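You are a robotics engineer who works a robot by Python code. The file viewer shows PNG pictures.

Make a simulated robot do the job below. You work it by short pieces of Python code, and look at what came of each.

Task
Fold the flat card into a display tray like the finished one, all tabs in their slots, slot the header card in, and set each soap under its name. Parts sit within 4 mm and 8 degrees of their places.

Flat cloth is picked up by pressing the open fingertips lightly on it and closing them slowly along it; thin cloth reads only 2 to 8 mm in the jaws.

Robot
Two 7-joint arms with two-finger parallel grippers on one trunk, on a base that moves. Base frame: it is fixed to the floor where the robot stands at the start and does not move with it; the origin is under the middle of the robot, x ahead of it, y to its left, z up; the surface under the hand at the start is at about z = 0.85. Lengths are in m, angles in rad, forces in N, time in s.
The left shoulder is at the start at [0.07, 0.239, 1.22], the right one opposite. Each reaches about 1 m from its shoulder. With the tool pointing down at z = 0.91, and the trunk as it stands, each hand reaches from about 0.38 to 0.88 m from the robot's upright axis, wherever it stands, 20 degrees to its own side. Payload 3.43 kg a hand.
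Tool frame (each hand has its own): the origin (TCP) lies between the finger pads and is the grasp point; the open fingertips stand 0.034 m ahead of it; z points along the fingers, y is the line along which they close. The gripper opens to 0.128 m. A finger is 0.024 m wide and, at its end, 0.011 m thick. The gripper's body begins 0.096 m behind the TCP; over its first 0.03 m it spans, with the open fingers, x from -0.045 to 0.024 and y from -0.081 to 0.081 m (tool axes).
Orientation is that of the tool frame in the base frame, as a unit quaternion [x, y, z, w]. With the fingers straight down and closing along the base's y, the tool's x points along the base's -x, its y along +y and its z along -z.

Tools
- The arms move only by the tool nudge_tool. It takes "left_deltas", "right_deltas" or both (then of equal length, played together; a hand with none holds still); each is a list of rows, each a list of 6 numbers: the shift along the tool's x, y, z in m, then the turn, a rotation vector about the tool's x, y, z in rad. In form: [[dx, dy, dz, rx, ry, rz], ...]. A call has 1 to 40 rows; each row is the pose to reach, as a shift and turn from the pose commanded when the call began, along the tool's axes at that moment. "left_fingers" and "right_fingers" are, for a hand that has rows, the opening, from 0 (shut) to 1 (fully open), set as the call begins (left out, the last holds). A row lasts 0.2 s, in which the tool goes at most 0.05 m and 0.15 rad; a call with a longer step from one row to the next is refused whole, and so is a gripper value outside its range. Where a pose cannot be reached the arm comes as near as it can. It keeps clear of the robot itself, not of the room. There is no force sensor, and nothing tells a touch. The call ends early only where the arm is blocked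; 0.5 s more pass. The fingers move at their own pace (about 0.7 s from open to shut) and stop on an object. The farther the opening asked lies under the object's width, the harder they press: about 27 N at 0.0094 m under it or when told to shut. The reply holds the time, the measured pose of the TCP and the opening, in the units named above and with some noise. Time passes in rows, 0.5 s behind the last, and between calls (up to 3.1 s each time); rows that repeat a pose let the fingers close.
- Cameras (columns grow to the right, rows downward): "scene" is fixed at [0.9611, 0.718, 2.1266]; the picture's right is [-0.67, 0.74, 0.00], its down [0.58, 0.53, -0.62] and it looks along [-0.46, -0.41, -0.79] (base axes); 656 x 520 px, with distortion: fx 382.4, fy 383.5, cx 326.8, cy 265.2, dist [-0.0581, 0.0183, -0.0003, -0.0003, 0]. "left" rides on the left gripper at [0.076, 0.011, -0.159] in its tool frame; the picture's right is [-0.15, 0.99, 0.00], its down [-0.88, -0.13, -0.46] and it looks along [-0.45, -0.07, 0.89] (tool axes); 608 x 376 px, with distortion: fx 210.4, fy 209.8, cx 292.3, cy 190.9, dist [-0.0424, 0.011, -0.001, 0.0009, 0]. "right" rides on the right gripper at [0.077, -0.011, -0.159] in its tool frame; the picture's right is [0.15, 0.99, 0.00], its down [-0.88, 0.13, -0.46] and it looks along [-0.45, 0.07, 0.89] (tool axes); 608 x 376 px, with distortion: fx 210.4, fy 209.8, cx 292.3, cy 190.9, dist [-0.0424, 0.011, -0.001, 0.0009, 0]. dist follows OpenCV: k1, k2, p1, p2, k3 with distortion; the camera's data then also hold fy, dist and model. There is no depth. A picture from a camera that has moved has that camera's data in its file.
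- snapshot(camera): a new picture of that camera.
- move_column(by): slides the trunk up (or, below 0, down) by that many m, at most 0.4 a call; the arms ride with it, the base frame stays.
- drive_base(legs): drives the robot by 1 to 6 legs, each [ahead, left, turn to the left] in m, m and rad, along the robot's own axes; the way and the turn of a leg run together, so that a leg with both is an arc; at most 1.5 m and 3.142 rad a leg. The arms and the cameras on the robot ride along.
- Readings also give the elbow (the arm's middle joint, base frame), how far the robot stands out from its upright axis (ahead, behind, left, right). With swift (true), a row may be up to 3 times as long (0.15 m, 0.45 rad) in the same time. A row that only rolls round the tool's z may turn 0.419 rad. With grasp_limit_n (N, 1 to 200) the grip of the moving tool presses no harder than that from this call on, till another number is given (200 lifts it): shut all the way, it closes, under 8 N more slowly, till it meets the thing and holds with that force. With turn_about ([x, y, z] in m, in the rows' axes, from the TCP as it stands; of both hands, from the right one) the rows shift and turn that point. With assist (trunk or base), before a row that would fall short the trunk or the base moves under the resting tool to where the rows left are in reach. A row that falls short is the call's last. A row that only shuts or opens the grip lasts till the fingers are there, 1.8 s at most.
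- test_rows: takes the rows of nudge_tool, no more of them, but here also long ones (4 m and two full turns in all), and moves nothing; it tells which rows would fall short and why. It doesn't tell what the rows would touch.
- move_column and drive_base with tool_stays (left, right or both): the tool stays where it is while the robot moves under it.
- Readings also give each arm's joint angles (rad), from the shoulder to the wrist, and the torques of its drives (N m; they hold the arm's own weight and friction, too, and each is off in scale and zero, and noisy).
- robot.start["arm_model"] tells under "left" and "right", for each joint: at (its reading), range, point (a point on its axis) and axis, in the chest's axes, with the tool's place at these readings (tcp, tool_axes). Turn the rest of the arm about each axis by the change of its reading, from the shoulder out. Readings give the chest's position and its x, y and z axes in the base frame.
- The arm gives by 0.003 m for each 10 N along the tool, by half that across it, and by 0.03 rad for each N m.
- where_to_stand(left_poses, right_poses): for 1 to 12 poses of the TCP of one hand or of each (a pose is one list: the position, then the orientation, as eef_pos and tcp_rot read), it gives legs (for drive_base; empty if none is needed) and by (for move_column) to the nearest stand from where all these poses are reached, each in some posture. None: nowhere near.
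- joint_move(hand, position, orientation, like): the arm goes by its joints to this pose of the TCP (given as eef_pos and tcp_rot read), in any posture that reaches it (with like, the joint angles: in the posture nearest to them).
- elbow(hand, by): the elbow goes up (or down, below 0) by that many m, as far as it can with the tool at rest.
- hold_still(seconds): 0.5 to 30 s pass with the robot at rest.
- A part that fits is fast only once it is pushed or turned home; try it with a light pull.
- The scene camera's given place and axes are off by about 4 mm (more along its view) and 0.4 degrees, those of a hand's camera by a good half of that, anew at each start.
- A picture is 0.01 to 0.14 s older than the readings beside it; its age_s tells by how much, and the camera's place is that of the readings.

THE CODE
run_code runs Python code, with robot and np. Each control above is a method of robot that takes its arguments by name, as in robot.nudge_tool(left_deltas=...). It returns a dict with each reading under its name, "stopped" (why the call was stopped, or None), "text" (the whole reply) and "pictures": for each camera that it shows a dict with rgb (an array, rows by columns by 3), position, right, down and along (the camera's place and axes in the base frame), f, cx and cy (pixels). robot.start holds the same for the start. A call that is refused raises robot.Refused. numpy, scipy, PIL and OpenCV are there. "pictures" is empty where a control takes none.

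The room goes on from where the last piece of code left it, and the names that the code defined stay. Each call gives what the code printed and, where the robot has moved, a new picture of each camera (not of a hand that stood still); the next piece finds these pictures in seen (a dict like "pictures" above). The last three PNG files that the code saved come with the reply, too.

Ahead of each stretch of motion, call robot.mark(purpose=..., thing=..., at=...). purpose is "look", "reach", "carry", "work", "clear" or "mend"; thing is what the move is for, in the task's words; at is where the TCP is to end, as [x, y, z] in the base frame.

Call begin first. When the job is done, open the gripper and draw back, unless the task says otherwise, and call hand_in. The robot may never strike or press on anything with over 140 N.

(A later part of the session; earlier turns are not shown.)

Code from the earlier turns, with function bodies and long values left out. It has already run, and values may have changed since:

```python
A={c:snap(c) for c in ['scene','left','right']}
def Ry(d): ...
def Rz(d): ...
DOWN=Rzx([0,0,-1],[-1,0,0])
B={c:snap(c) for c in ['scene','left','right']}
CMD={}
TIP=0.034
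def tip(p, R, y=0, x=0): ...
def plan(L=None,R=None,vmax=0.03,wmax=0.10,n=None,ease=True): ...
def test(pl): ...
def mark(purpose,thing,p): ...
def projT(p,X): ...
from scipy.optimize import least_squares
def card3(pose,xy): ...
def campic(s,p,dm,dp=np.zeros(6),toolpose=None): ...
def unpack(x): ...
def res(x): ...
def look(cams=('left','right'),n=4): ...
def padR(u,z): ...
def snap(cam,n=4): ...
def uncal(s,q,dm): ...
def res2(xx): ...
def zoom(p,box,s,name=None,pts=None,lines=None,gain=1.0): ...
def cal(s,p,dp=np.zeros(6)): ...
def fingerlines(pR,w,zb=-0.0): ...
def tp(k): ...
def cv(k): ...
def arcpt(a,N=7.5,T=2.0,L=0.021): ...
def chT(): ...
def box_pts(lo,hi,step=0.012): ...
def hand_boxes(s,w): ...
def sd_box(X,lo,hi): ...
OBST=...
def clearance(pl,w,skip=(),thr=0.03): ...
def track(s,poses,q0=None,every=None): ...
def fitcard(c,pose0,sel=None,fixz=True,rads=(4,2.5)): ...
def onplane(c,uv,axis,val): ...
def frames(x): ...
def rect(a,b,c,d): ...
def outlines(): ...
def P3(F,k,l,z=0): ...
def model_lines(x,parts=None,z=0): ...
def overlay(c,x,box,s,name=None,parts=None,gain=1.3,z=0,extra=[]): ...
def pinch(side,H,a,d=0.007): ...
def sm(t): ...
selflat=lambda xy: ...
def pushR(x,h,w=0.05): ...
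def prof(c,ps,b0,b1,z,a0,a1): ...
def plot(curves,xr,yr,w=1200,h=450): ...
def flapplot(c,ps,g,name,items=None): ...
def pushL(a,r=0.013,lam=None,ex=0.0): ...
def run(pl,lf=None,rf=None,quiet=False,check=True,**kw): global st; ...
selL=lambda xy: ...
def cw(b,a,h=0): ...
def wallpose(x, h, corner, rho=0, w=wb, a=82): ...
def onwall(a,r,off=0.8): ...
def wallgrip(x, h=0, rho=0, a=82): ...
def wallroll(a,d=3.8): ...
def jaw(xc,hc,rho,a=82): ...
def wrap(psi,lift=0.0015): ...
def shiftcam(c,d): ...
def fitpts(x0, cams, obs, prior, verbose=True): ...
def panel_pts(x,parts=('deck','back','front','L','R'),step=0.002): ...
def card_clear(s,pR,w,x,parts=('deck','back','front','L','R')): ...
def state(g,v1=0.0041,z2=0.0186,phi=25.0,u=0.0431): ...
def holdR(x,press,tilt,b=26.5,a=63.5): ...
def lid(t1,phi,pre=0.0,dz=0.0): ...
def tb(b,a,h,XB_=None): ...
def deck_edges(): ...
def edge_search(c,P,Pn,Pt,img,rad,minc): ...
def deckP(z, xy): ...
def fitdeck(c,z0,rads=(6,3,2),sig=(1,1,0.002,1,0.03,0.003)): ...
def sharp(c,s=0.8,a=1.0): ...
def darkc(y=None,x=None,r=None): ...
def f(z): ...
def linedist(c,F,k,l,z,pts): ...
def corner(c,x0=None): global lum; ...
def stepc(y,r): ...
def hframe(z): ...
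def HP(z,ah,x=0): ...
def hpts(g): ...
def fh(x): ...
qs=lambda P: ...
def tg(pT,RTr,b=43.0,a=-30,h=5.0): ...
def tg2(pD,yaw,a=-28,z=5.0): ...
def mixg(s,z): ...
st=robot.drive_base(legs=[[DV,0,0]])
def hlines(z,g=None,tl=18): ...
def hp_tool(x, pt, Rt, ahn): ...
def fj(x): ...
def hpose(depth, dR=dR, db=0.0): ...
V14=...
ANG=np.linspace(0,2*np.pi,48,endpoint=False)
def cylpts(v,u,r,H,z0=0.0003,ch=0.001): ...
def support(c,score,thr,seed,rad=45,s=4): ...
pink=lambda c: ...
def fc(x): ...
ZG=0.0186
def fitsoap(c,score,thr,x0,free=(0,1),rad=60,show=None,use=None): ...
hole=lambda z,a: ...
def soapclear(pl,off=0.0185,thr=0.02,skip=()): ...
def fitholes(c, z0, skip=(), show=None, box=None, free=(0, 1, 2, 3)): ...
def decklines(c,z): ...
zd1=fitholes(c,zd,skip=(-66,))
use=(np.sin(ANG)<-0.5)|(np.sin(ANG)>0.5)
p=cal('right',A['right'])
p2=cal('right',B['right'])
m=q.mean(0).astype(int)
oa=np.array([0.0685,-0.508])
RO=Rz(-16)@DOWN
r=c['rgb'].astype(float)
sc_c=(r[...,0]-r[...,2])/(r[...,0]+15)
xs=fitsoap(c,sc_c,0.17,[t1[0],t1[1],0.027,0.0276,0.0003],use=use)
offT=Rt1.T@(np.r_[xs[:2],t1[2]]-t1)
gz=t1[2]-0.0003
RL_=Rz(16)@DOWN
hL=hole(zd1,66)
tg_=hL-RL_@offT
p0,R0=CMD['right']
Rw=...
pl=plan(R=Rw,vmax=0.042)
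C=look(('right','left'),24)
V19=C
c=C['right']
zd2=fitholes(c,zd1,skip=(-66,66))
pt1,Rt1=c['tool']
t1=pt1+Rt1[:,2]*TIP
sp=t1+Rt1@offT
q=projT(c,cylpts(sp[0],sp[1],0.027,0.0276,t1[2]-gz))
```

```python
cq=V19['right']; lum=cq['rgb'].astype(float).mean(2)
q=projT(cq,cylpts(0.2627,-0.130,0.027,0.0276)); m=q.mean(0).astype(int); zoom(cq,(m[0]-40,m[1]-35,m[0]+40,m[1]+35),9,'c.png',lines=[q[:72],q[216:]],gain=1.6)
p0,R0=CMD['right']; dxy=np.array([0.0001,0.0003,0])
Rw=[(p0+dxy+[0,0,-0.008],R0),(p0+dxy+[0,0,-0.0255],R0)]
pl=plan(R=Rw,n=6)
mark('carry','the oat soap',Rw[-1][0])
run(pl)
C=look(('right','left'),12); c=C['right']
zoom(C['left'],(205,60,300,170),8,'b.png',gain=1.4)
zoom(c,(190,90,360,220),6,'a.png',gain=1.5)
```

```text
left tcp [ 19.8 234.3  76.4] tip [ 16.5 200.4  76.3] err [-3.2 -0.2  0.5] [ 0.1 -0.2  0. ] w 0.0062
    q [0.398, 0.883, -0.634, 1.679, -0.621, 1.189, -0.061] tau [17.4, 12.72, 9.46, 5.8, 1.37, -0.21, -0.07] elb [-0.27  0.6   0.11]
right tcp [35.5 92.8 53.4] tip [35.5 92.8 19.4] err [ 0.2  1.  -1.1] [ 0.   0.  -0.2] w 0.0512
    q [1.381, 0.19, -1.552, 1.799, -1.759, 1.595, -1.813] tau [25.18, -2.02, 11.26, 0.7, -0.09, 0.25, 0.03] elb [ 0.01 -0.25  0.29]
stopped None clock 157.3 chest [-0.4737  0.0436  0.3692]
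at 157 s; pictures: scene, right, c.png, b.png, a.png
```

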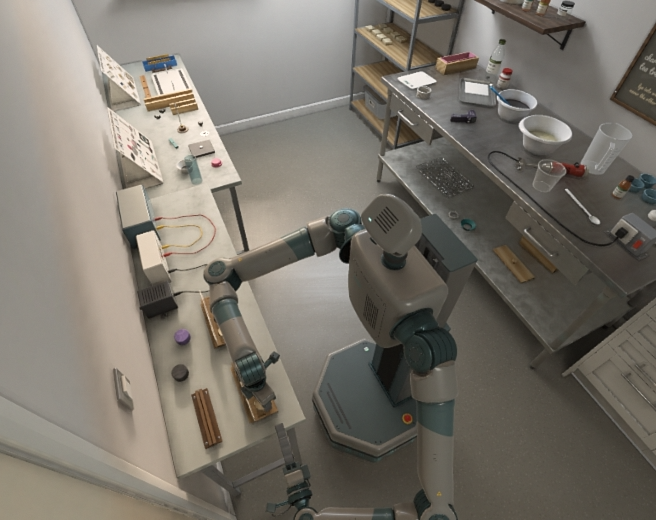

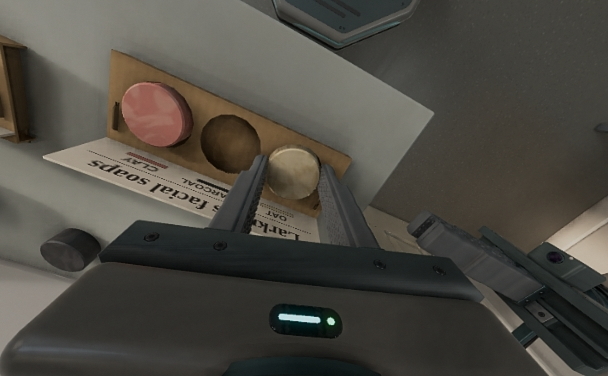

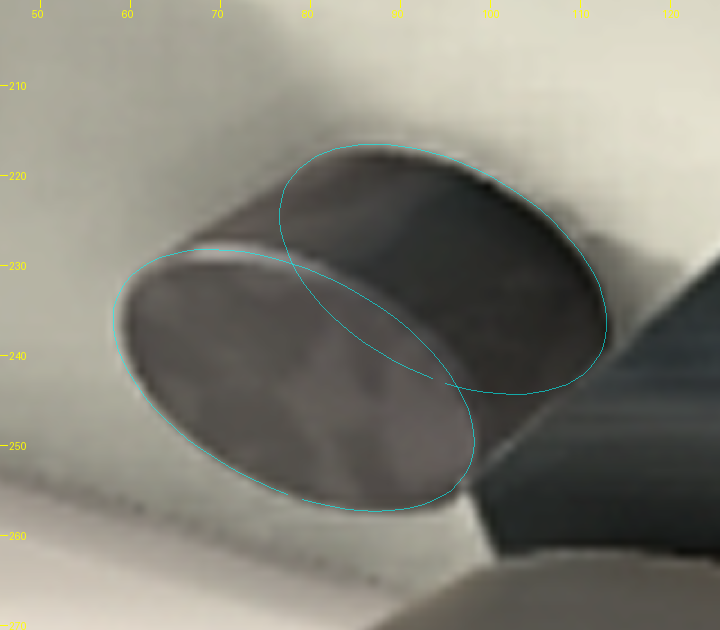

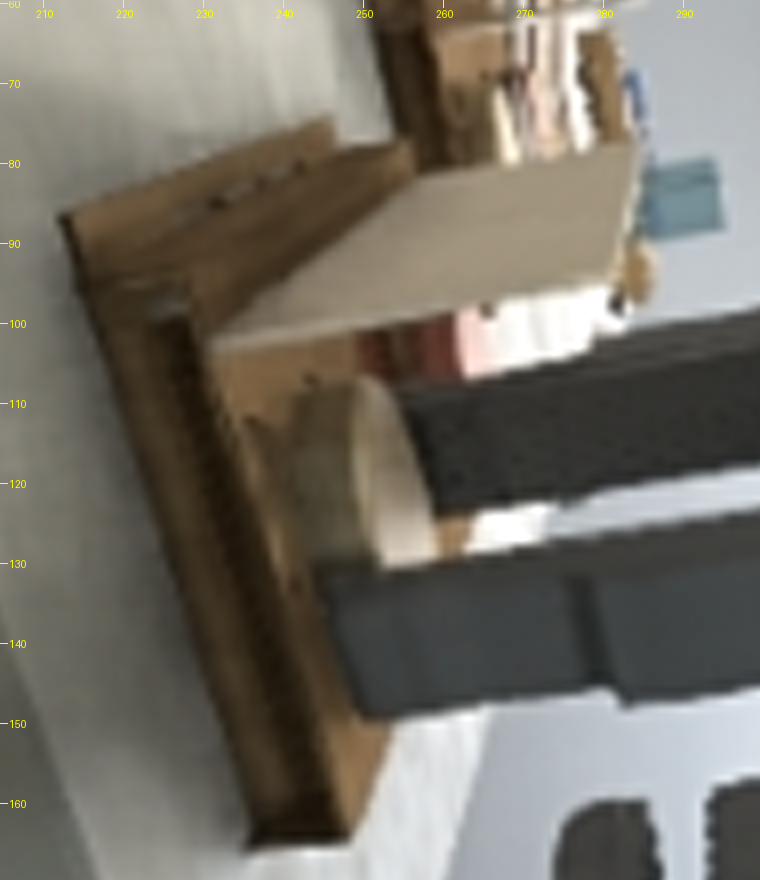

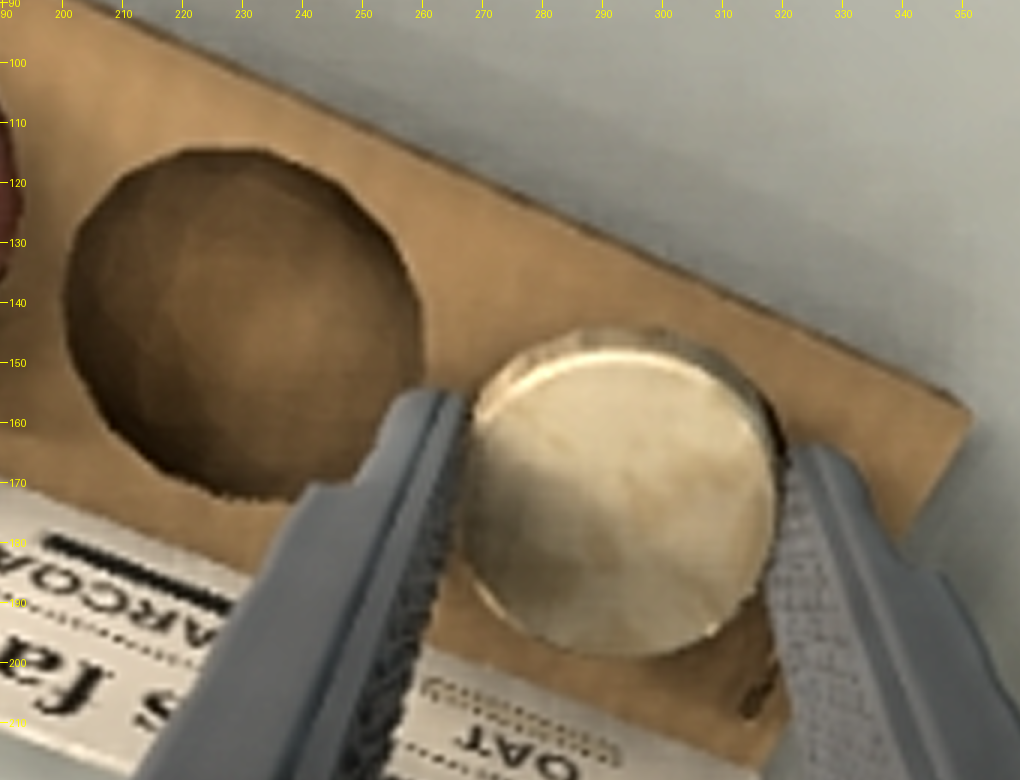

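```python
p0,R0=CMD['right']
OBST['wall']=([0.343,-2,-1],[0.6,2,1.5]); OBST['oat']=([0.010,0.065,0],[0.065,0.120,0.030])
ch=np.array([0.2635,-0.1297]); RC=Ry(-4)@DOWN; ZC=0.0198
Rw=[(p0+[0,0,0.025],R0),tip([0.035,0.088,0.085],R0),tip([0.06,0.065,0.115],Rz(12)@Ry(-1)@DOWN),tip([0.17,-0.04,0.115],Rz(4)@Ry(-3)@DOWN),tip([0.245,-0.115,0.085],RC),tip([ch[0]-0.001,ch[1],0.05],RC),tip([*ch,ZC],RC)]
pl=plan(R=Rw,vmax=0.04)
print(len(pl['right'])); clearance(pl,{'left':0.007,'right':0.074},thr=0.05,skip=('oat','tray','table')); test(pl)
```

```text
15
  clear ('right', 'tip', 'char') 1.7 row 13
  clear ('right', 'fin', 'header') 13.1 row 0
  clear ('right', 'tip', 'header') 16.9 row 0
  clear ('right', 'fin', 'char') 22.8 row 14
  clear ('right', 'tip', 'holder') 39.8 row 14
  clear ('right', 'housing', 'wall') 42.8 row 14
  clear ('right', 'body', 'wall') 43.7 row 14
  clear ('right', 'wrist', 'wall') 47.2 row 14
  clear ('right', 'fin', 'holder') 48.4 row 14
  clear ('hands', 'fin', '') 51.0 row 0
  clear ('hands', 'tip', '') 58.3 row 1
every row is in reach
at 157 s; pictures: scene
```

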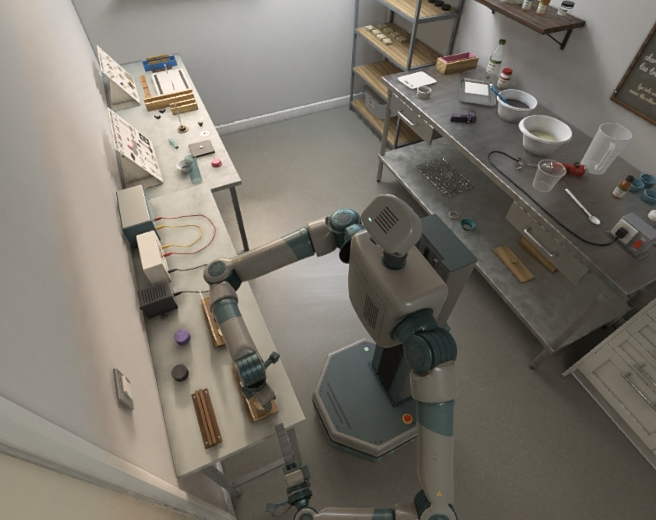

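```python
mark('clear','the oat soap',p0+[0,0,0.03])
run({'right':[(p0+[0,0,0.0005],R0)]},rf=0.074,quiet=True); print('w',st['right_width']); assert st['right_width']>0.07
pl=plan(R=Rw,vmax=0.04)
mark('reach','the charcoal soap',Rw[-1][0])
run(pl)
C=look(('right','left'),12); c=C['right']; V20=C
pt1,Rt1=c['tool']; t1=pt1+Rt1[:,2]*TIP; print(t1)
q=projT(c,cylpts(*ch,0.027,0.0276)); zoom(c,(223,100,363,240),6,'a.png',lines=[q[:72],q[216:]],gain=1.5)
zoom(C['left'],(205,60,300,170),8,'b.png',gain=1.4)
```

```text
w 0.0744
left tcp [ 19.7 234.1  76.4] tip [ 16.5 200.3  76.3] err [-3.2 -0.3  0.5] [ 0.1 -0.2  0. ] w 0.0062
    q [0.398, 0.883, -0.632, 1.679, -0.621, 1.189, -0.063] tau [17.3, 12.29, 9.94, 5.56, 1.32, -0.1, -0.11] elb [-0.27  0.6   0.11]
right tcp [ 259.4 -132.1   52.9] tip [ 261.7 -132.2   19. ] err [-1.8 -2.4 -0.8] [-0.3  0.1 -0.3] w 0.0744
    q [1.41, 0.445, -1.491, 1.272, -1.77, 1.492, -2.316] tau [29.22, -0.2, 9.56, 0.53, -0.22, 0.15, 0.08] elb [-0.01 -0.35  0.31]
stopped None clock 161.4 chest [-0.4738  0.0436  0.3695]
[ 0.2619 -0.131   0.0192]
at 161 s; pictures: scene, right, a.png, b.png
```

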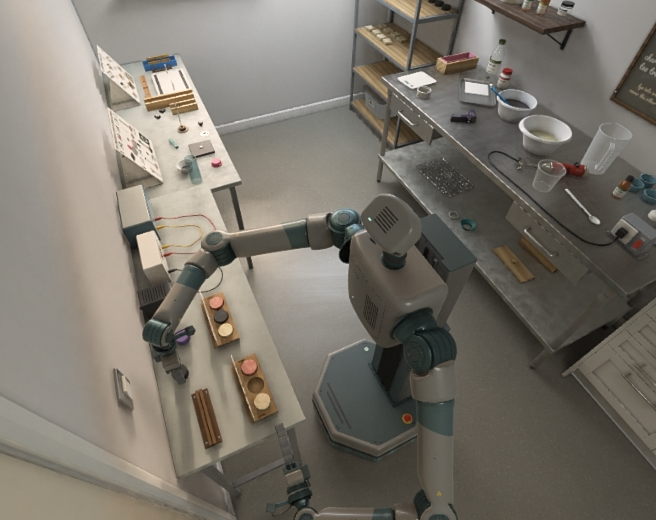

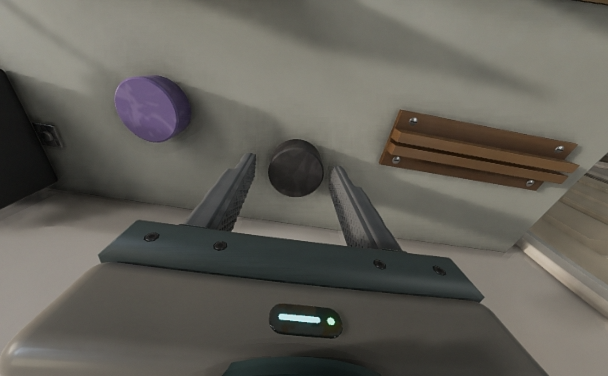

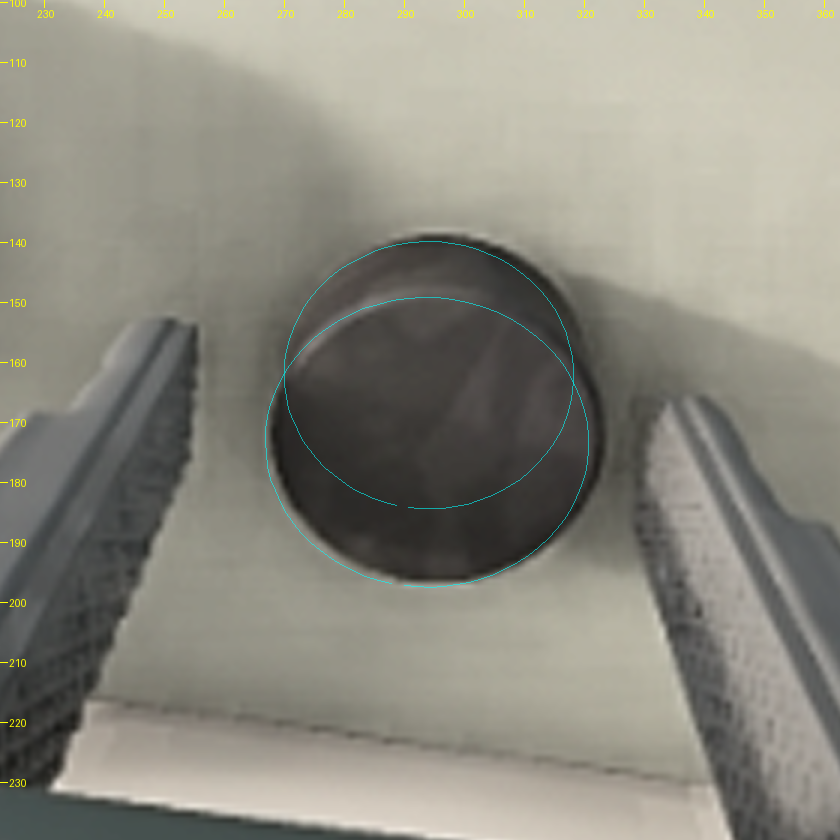

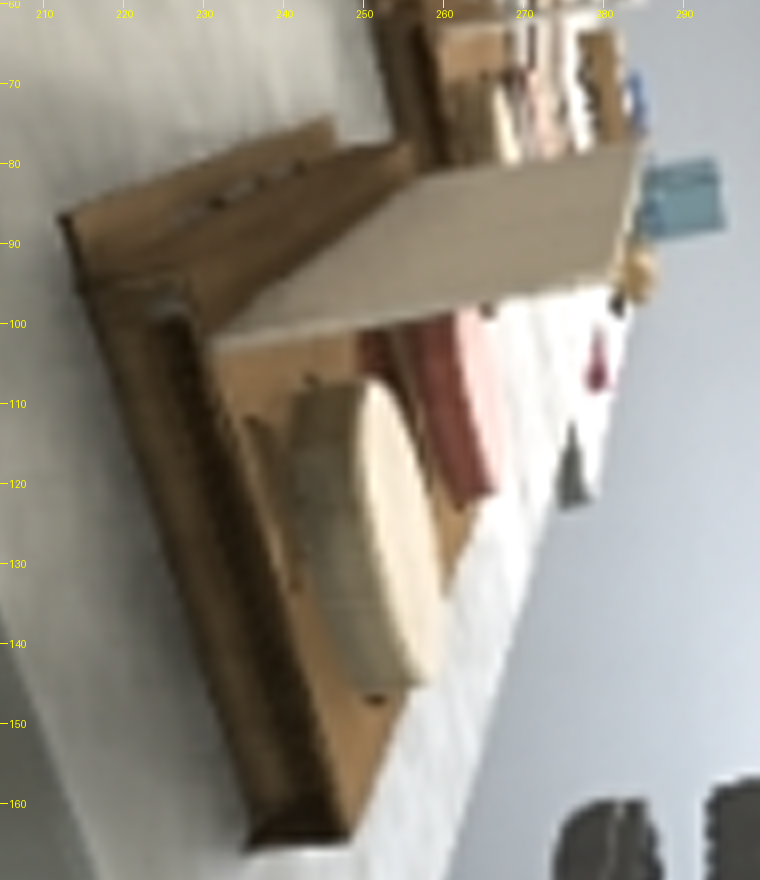

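```python
run({'right':[CMD['right']]},rf=0.0485,quiet=True); print('w',st['right_width'])
assert 0.05<st['right_width']<0.056
C=look(('right',),12); c=C['right']; pt1,Rt1=c['tool']; t1=pt1+Rt1[:,2]*TIP
lum=c['rgb'].astype(float).mean(2); print(lum[168,293],lum[130,293],lum[205,293])
use2=np.abs(np.sin(ANG))>0.9
# top and bottom of the outline along the tool's x
col=lum[:,291:295].mean(1); print(col[134:144].round(),col[192:202].round())
def edge(v,y0):
    lo,hi=v.min(),v.max(); fr=(v-lo)/(hi-lo); return fr
yt=134-0.5+np.clip((col[134:144]-col[141:144].min())/(col[134:137].mean()-col[141:144].min()),0,1)[:7].sum()
yb=201+0.5-np.clip((col[194:202]-col[192:196].min())/(col[199:202].mean()-col[192:196].min()),0,1).sum()
def fy(z):
    p=t1+Rt1[:,0]*z[0]; q=projT(c,cylpts(p[0],p[1],0.027,0.0276)); return [q[:,1].min()-yt,q[:,1].max()-yb]
o=least_squares(fy,[0.0],x_scale=0.001); print(yt,yb,o.x*1000,o.fun)
offT=np.array([o.x[0],0,0]); gz=t1[2]-0.0003
RM=Rz(-37)@RC; hM=hole(zd2,0); tg_=hM-RM@offT
p0,R0=CMD['right']
Rw=[(p0+[0,0,0.03],R0),tip([0.245,-0.118,0.09],Rz(-3)@RC),tip([0.17,-0.06,0.125],Rz(-16)@RC),tip([0.08,0.005,0.128],Rz(-30)@RC),tip([0.04,0.023,0.118],Rz(-36)@RC),tip([tg_[0]-0.002,tg_[1],0.09],RM),tip([tg_[0]-0.0008,tg_[1]-0.0005,0.049],RM)]
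pl=plan(R=Rw,vmax=0.036)
soapclear(pl,skip=('char','table'),thr=0.03); clearance(pl,{'left':0.007,'right':0.052},thr=0.025,skip=('char',)); print(len(pl['right'])); test(pl)
```

```text
w 0.0512
34.666666666666664 116.0 107.0
[108. 106. 105. 105.  73.  37.  37.  40.  42.  46.] [ 40.  40.  39.  37.  59. 110. 107. 105. 105. 106.]
137.94942869234023 196.15685483870968 [-0.7723] [-0.0871  0.1045]
soap clearance {'header': (np.float64(0.0121), 11), 'clay': (np.float64(0.0116), 14), 'oat': (np.float64(0.0116), 14), 'tray': (np.float64(0.0095), 14)}
  clear ('right', 'tip', 'header') 9.2 row 14
  clear ('right', 'fin', 'header') 9.6 row 14
  clear ('right', 'tip', 'oat') 18.2 row 14
  clear ('right', 'tip', 'clay') 19.9 row 14
  clear ('right', 'tip', 'table') 24.3 row 0
15
every row is in reach
at 162 s; pictures: scene, right
```

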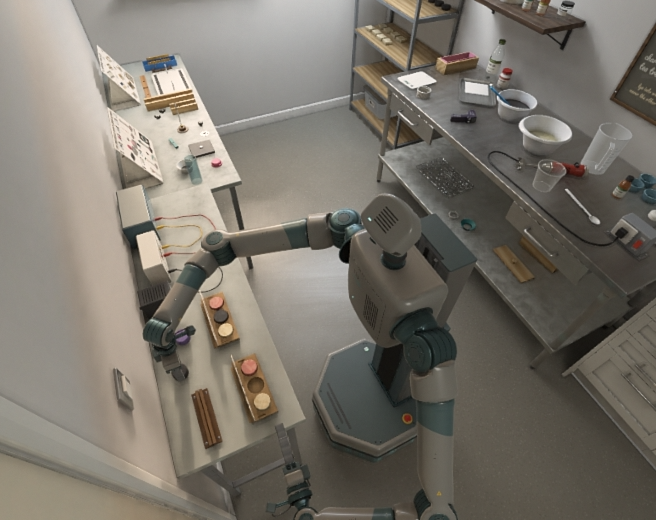

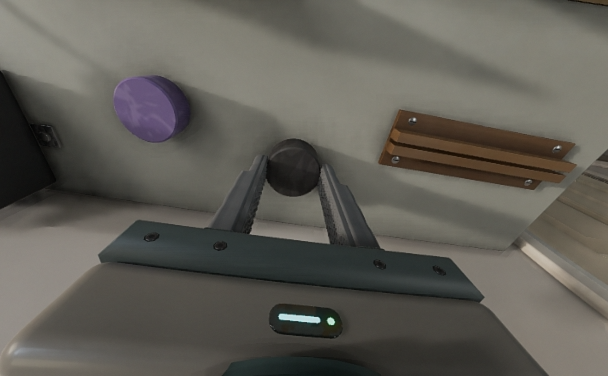

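```python
RM=Rz(-38)@RC; tg_=hM-RM@offT
Rw=[(p0+[0,0,0.03],R0),tip([0.245,-0.118,0.09],Rz(-3)@RC),tip([0.17,-0.06,0.125],Rz(-16)@RC),tip([0.08,0.005,0.128],Rz(-31)@RC),tip([0.04,0.023,0.118],Rz(-37)@RC),tip([tg_[0]-0.002,tg_[1],0.09],RM),tip([tg_[0]-0.0003,tg_[1]-0.0003,0.049],RM)]
pl=plan(R=Rw,vmax=0.033)
mark('carry','the charcoal soap',Rw[-1][0])
run(pl)
C=look(('right','left'),24); V21=C; c=C['right']
zd3=fitholes(c,zd2,skip=(-66,0,66))
pt1,Rt1=c['tool']; t1=pt1+Rt1[:,2]*TIP; sp=t1+Rt1@offT
q=projT(c,cylpts(sp[0],sp[1],0.027,0.0276,t1[2]-gz)); zoom(c,(180,60,420,240),4.5,'a.png',lines=decklines(c,zd3)+[q[:72],q[216:]],gain=1.5)
print('tip',t1,'hole',hole(zd3,0),'need',(hole(zd3,0)[:2]-sp[:2])*1000)
zoom(C['left'],(205,60,300,170),8,'b.png',gain=1.4)
```

```text
left tcp [ 19.7 234.4  76.4] tip [ 16.5 200.5  76.3] err [-3.2 -0.1  0.5] [ 0.1 -0.2  0. ] w 0.0062
    q [0.398, 0.883, -0.634, 1.679, -0.621, 1.189, -0.061] tau [16.65, 13.12, 9.43, 5.59, 1.36, -0.3, -0.1] elb [-0.27  0.6   0.11]
right tcp [34.9 29.5 84.5] tip [36.7 27.9 50.6] err [0.3 1.4 1.6] [-0.3  0.1 -0.3] w 0.0512
    q [1.407, 0.311, -1.51, 1.948, -1.77, 1.688, -0.853] tau [24.94, -0.65, 11.47, 0.55, -0.12, 0.2, -0.04] elb [ 0.  -0.3  0.3]
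stopped None clock 166.0 chest [-0.4734  0.0438  0.3686]
deck 57 [-0.2 26.5 19.3] [-0.27  0.46  0.03] 0.06
tip [0.0351 0.0268 0.0503] hole [0.0356 0.0263 0.0196] need [-0.09 -0.02]
at 166 s; pictures: scene, right, a.png, b.png
```

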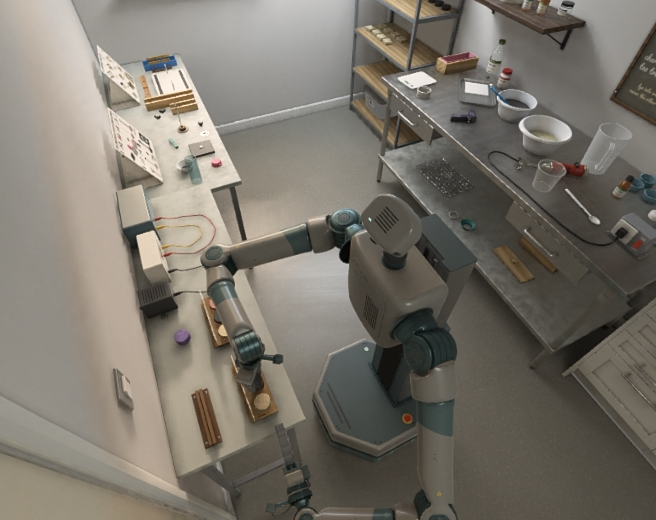

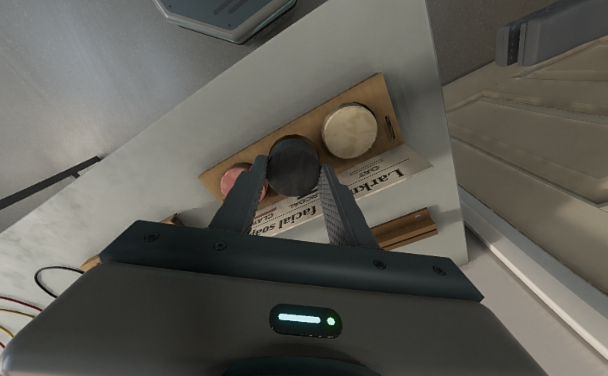

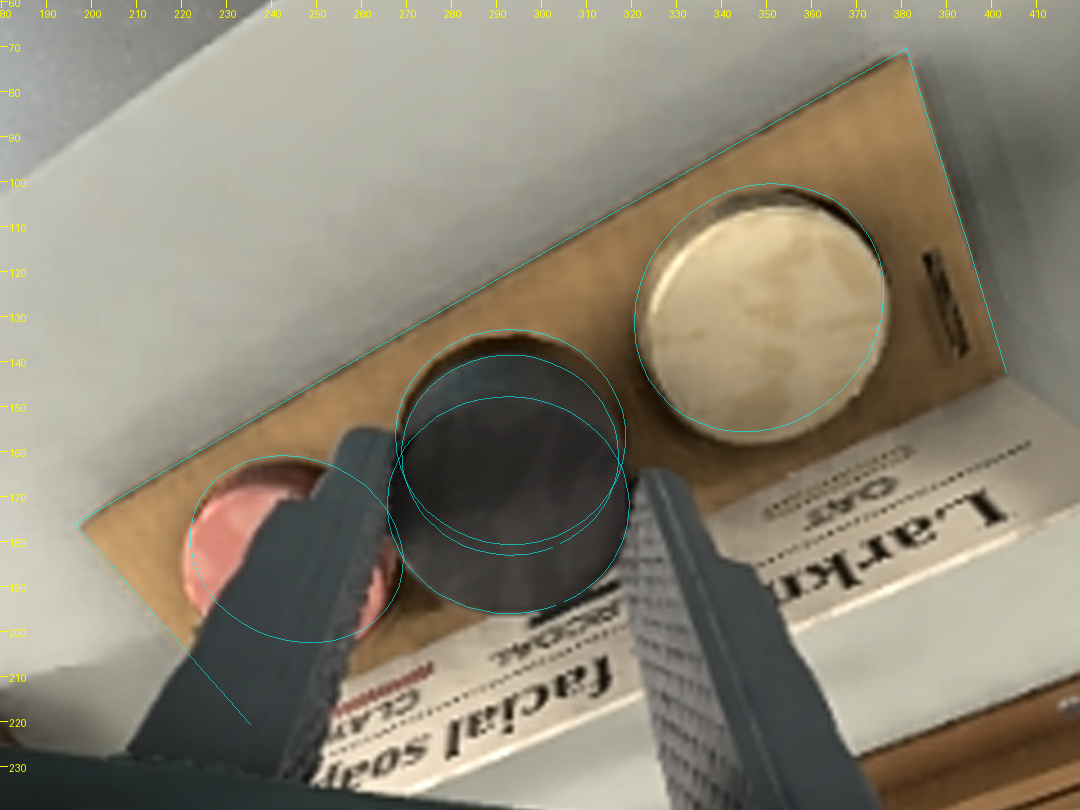

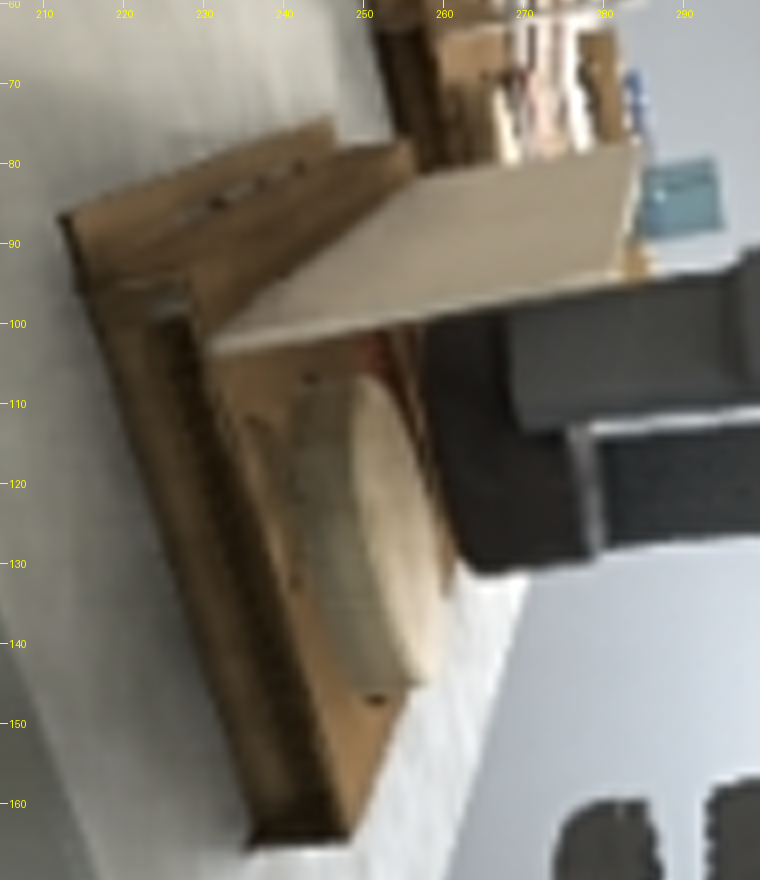

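```python
print(gz)
p0,R0=CMD['right']; dxy=np.array([0.0005,-0.0001,0]); dz=t1[2]-gz-0.0022
Rw=[(p0+dxy+[0,0,-0.008],R0),(p0+dxy+[0,0,-dz],R0)]
pl=plan(R=Rw,n=6)
mark('carry','the charcoal soap',Rw[-1][0])
run(pl)
C=look(('right','left'),12); c=C['right']
zoom(C['left'],(205,60,300,170),8,'b.png',gain=1.4)
zoom(c,(200,80,400,230),5.5,'a.png',gain=1.6)
```

```text
0.02006920595821788
left tcp [ 19.7 234.4  76.5] tip [ 16.5 200.5  76.4] err [-3.2 -0.1  0.6] [ 0.1 -0.2  0. ] w 0.0062
    q [0.398, 0.883, -0.634, 1.677, -0.621, 1.189, -0.061] tau [16.96, 13.57, 10.58, 5.15, 1.32, -0.26, -0.09] elb [-0.27  0.6   0.11]
right tcp [34.7 29.  56.4] tip [36.5 27.4 22.5] err [-0.4  0.9  1.5] [-0.2  0.  -0.3] w 0.0512
    q [1.368, 0.312, -1.541, 1.936, -1.822, 1.656, -0.864] tau [23.65, -0.14, 9.96, 1.58, -0.02, 0.27, -0.06] elb [ 0.   -0.3   0.29]
stopped None clock 167.7 chest [-0.4735  0.0437  0.3686]
at 168 s; pictures: scene, right, b.png, a.png
```

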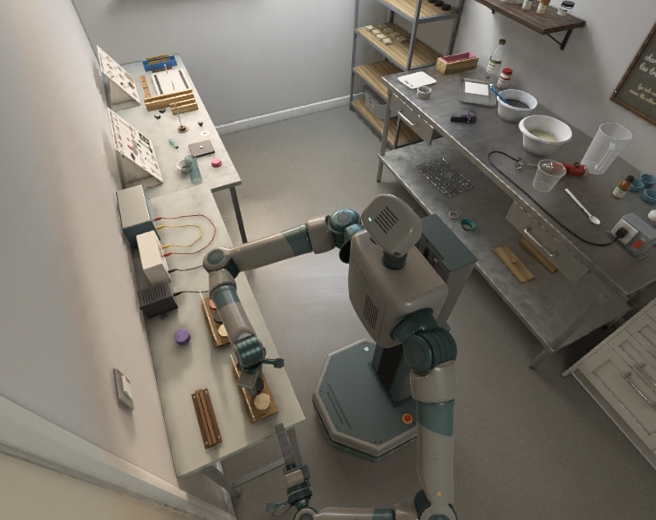

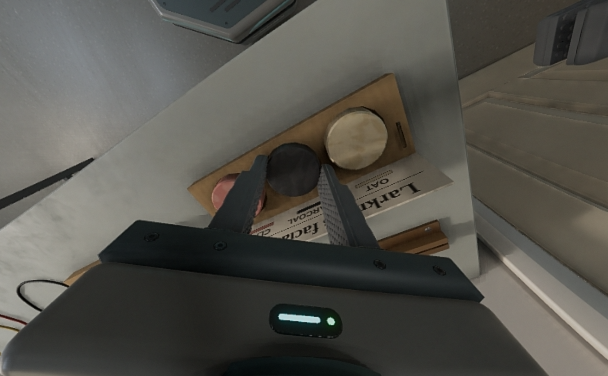

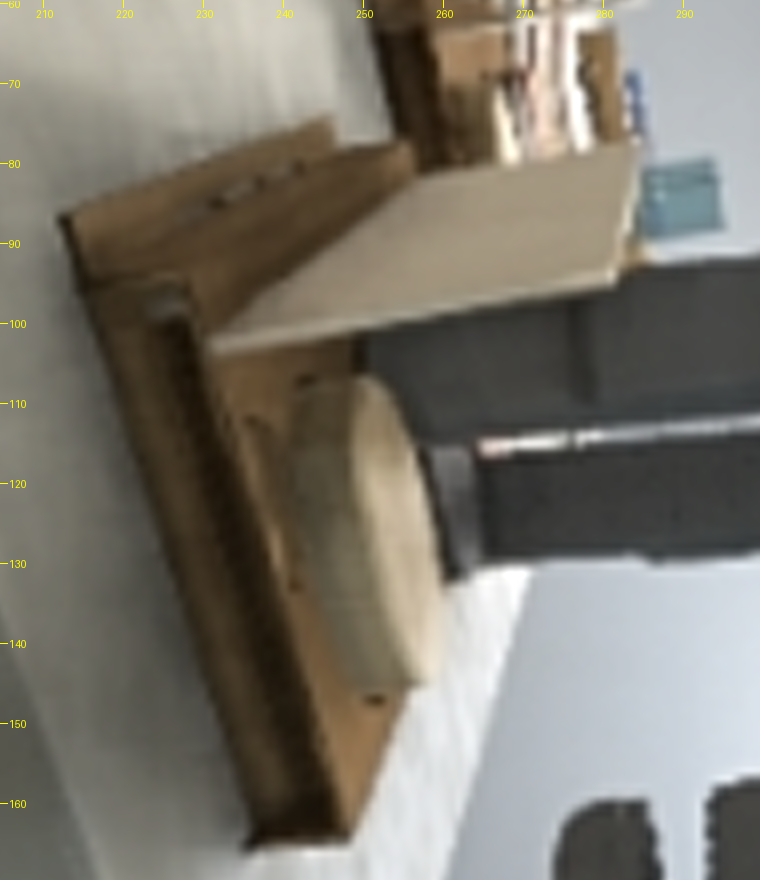

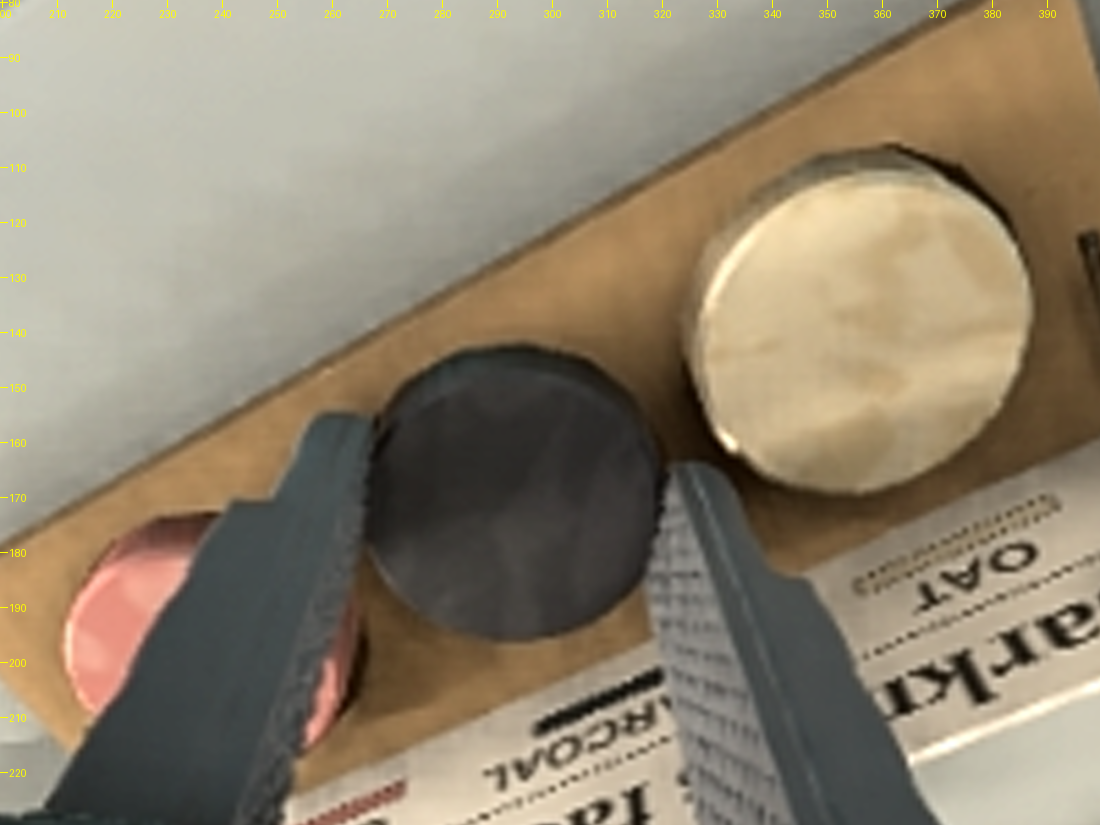

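```python
p0,R0=CMD['right']
mark('clear','the charcoal soap',p0+[-0.015,0,0.075])
run({'right':[(p0,R0)]},rf=0.0585,quiet=True); print('w',st['right_width']); assert st['right_width']>0.057
pl=plan(R=[(p0+[0,0,0.015],R0),(p0+[-0.004,0,0.04],R0),(p0+[-0.018,0,0.075],R0)],vmax=0.025)
run(pl,quiet=True)
l0,RL=CMD['left']
fin=tip([-0.035,0.035,0.135],R0)
pl=plan(L=[(l0+[0,0.04,0.03],RL)],R=[fin],vmax=0.025)
clearance(pl,{'left':0.07,'right':0.11},thr=0.03)
mark('clear','the display tray',fin[0])
run(pl,lf=0.07,rf=0.11)
C=look(('right','left'),32); VF=C; sc=snap('scene',12)
zoom(C['left'],(190,50,300,175),8,'b.png',gain=1.3)
zoom(C['right'],(190,90,400,250),5,'a.png',gain=1.4)
zoom(sc,(160,255,310,460),5,'c.png',gain=1.15)
```

```text
w 0.0583
  clear ('right', 'tip', 'header') 26.2 row 0
left tcp [ 18.  275.8 106.8] tip [ 14.7 242.  106.8] err [-5.   1.3  0.9] [-0.  -0.1  0. ] w 0.0703
    q [0.401, 0.955, -0.586, 1.676, -0.559, 1.246, -0.047] tau [16.73, 14.66, 10.57, 5.16, 1.35, -0.13, 0.02] elb [-0.28  0.62  0.14]
right tcp [-38.2  37.  168.2] tip [-36.3  35.3 134.3] err [-1.4  0.5 -0.7] [-0.3 -0.1 -0.3] w 0.1102
    q [1.576, 0.276, -1.468, 2.143, -1.555, 1.717, -0.613] tau [23.03, -0.35, 10.39, -0.26, 0.02, 0.33, 0.08] elb [ 0.01 -0.28  0.37]
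stopped None clock 171.1 chest [-0.4744  0.044   0.3686]
at 171 s; pictures: scene, right, left, b.png, a.png, c.png
```

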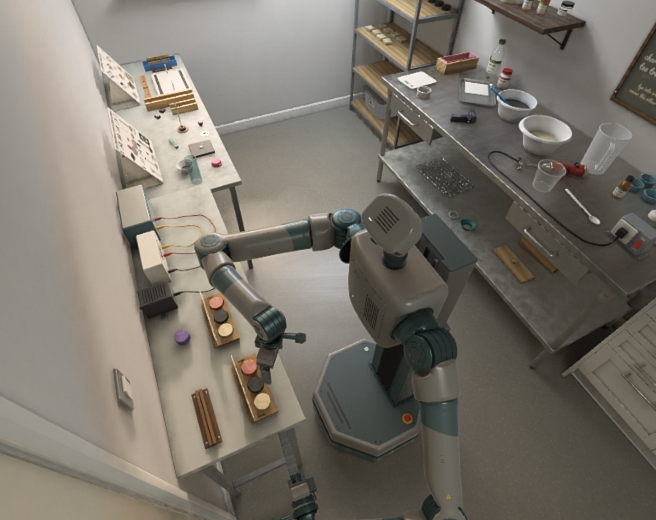

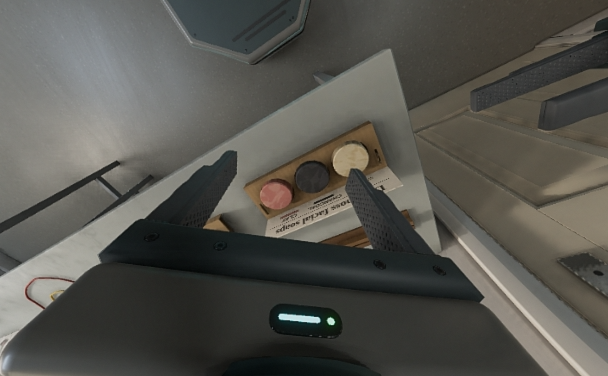

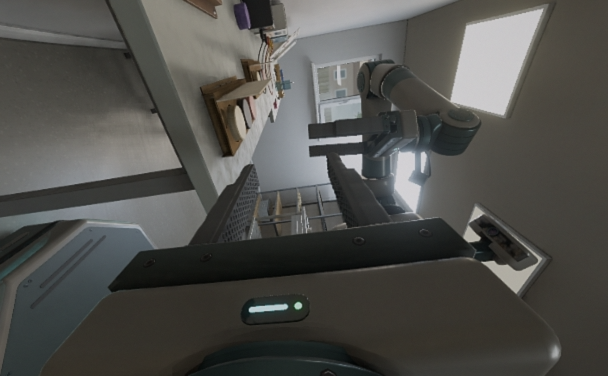

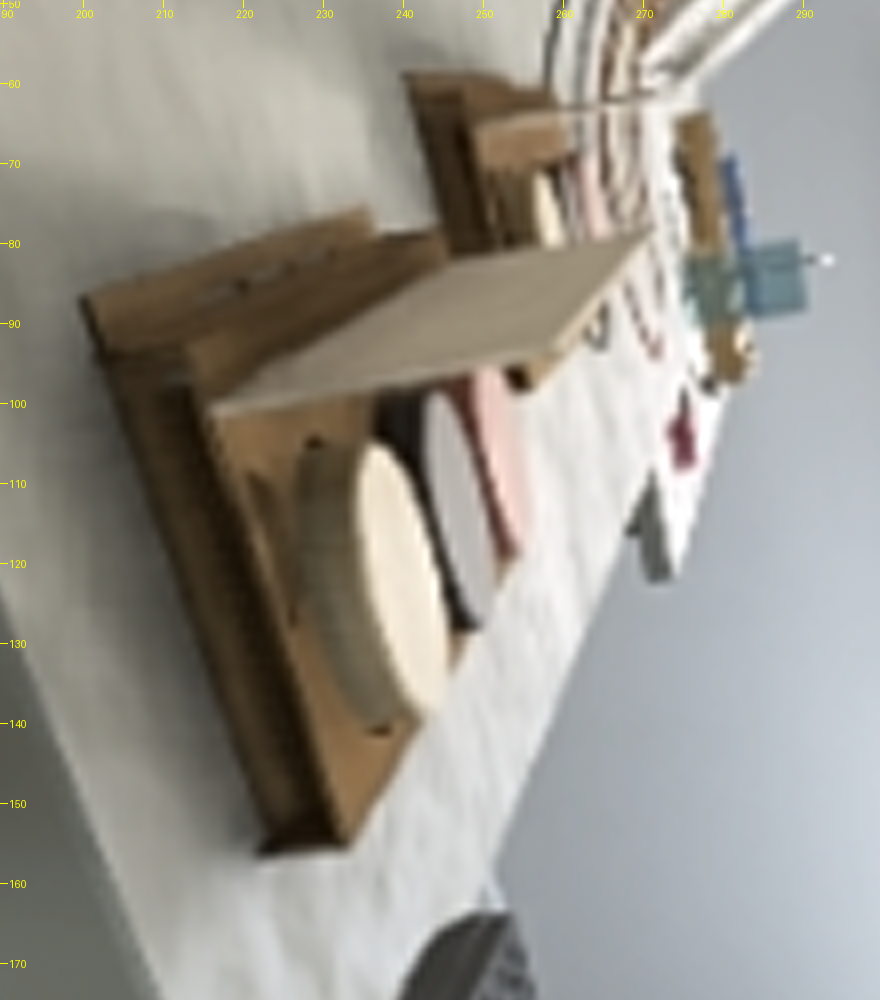

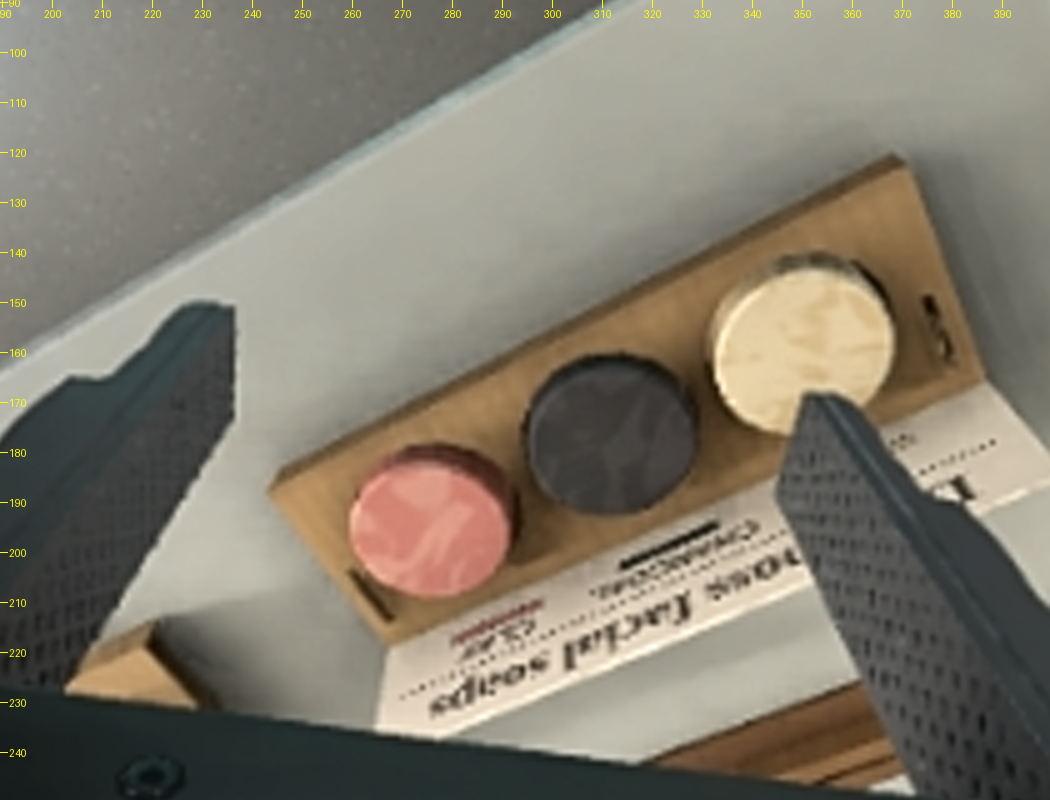

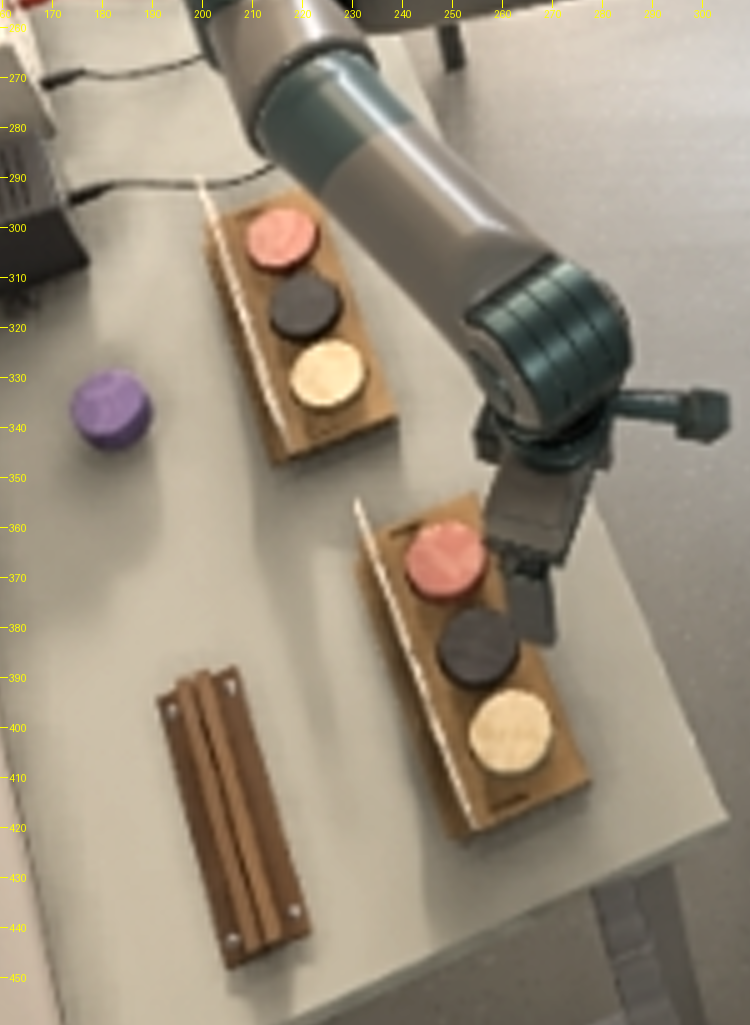

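```python
cL,cR=VF['left'],VF['right']
zoom(cL,(194,70,274,165),11,'a.png',gain=1.5)
zoom(V14['left'],(228,148,258,172),30,'b.png',gain=1.8)
zoom(cL,(214,140,244,164),30,'c.png',gain=1.8)
```

```text
at 171 s; pictures: a.png, b.png, c.png
```

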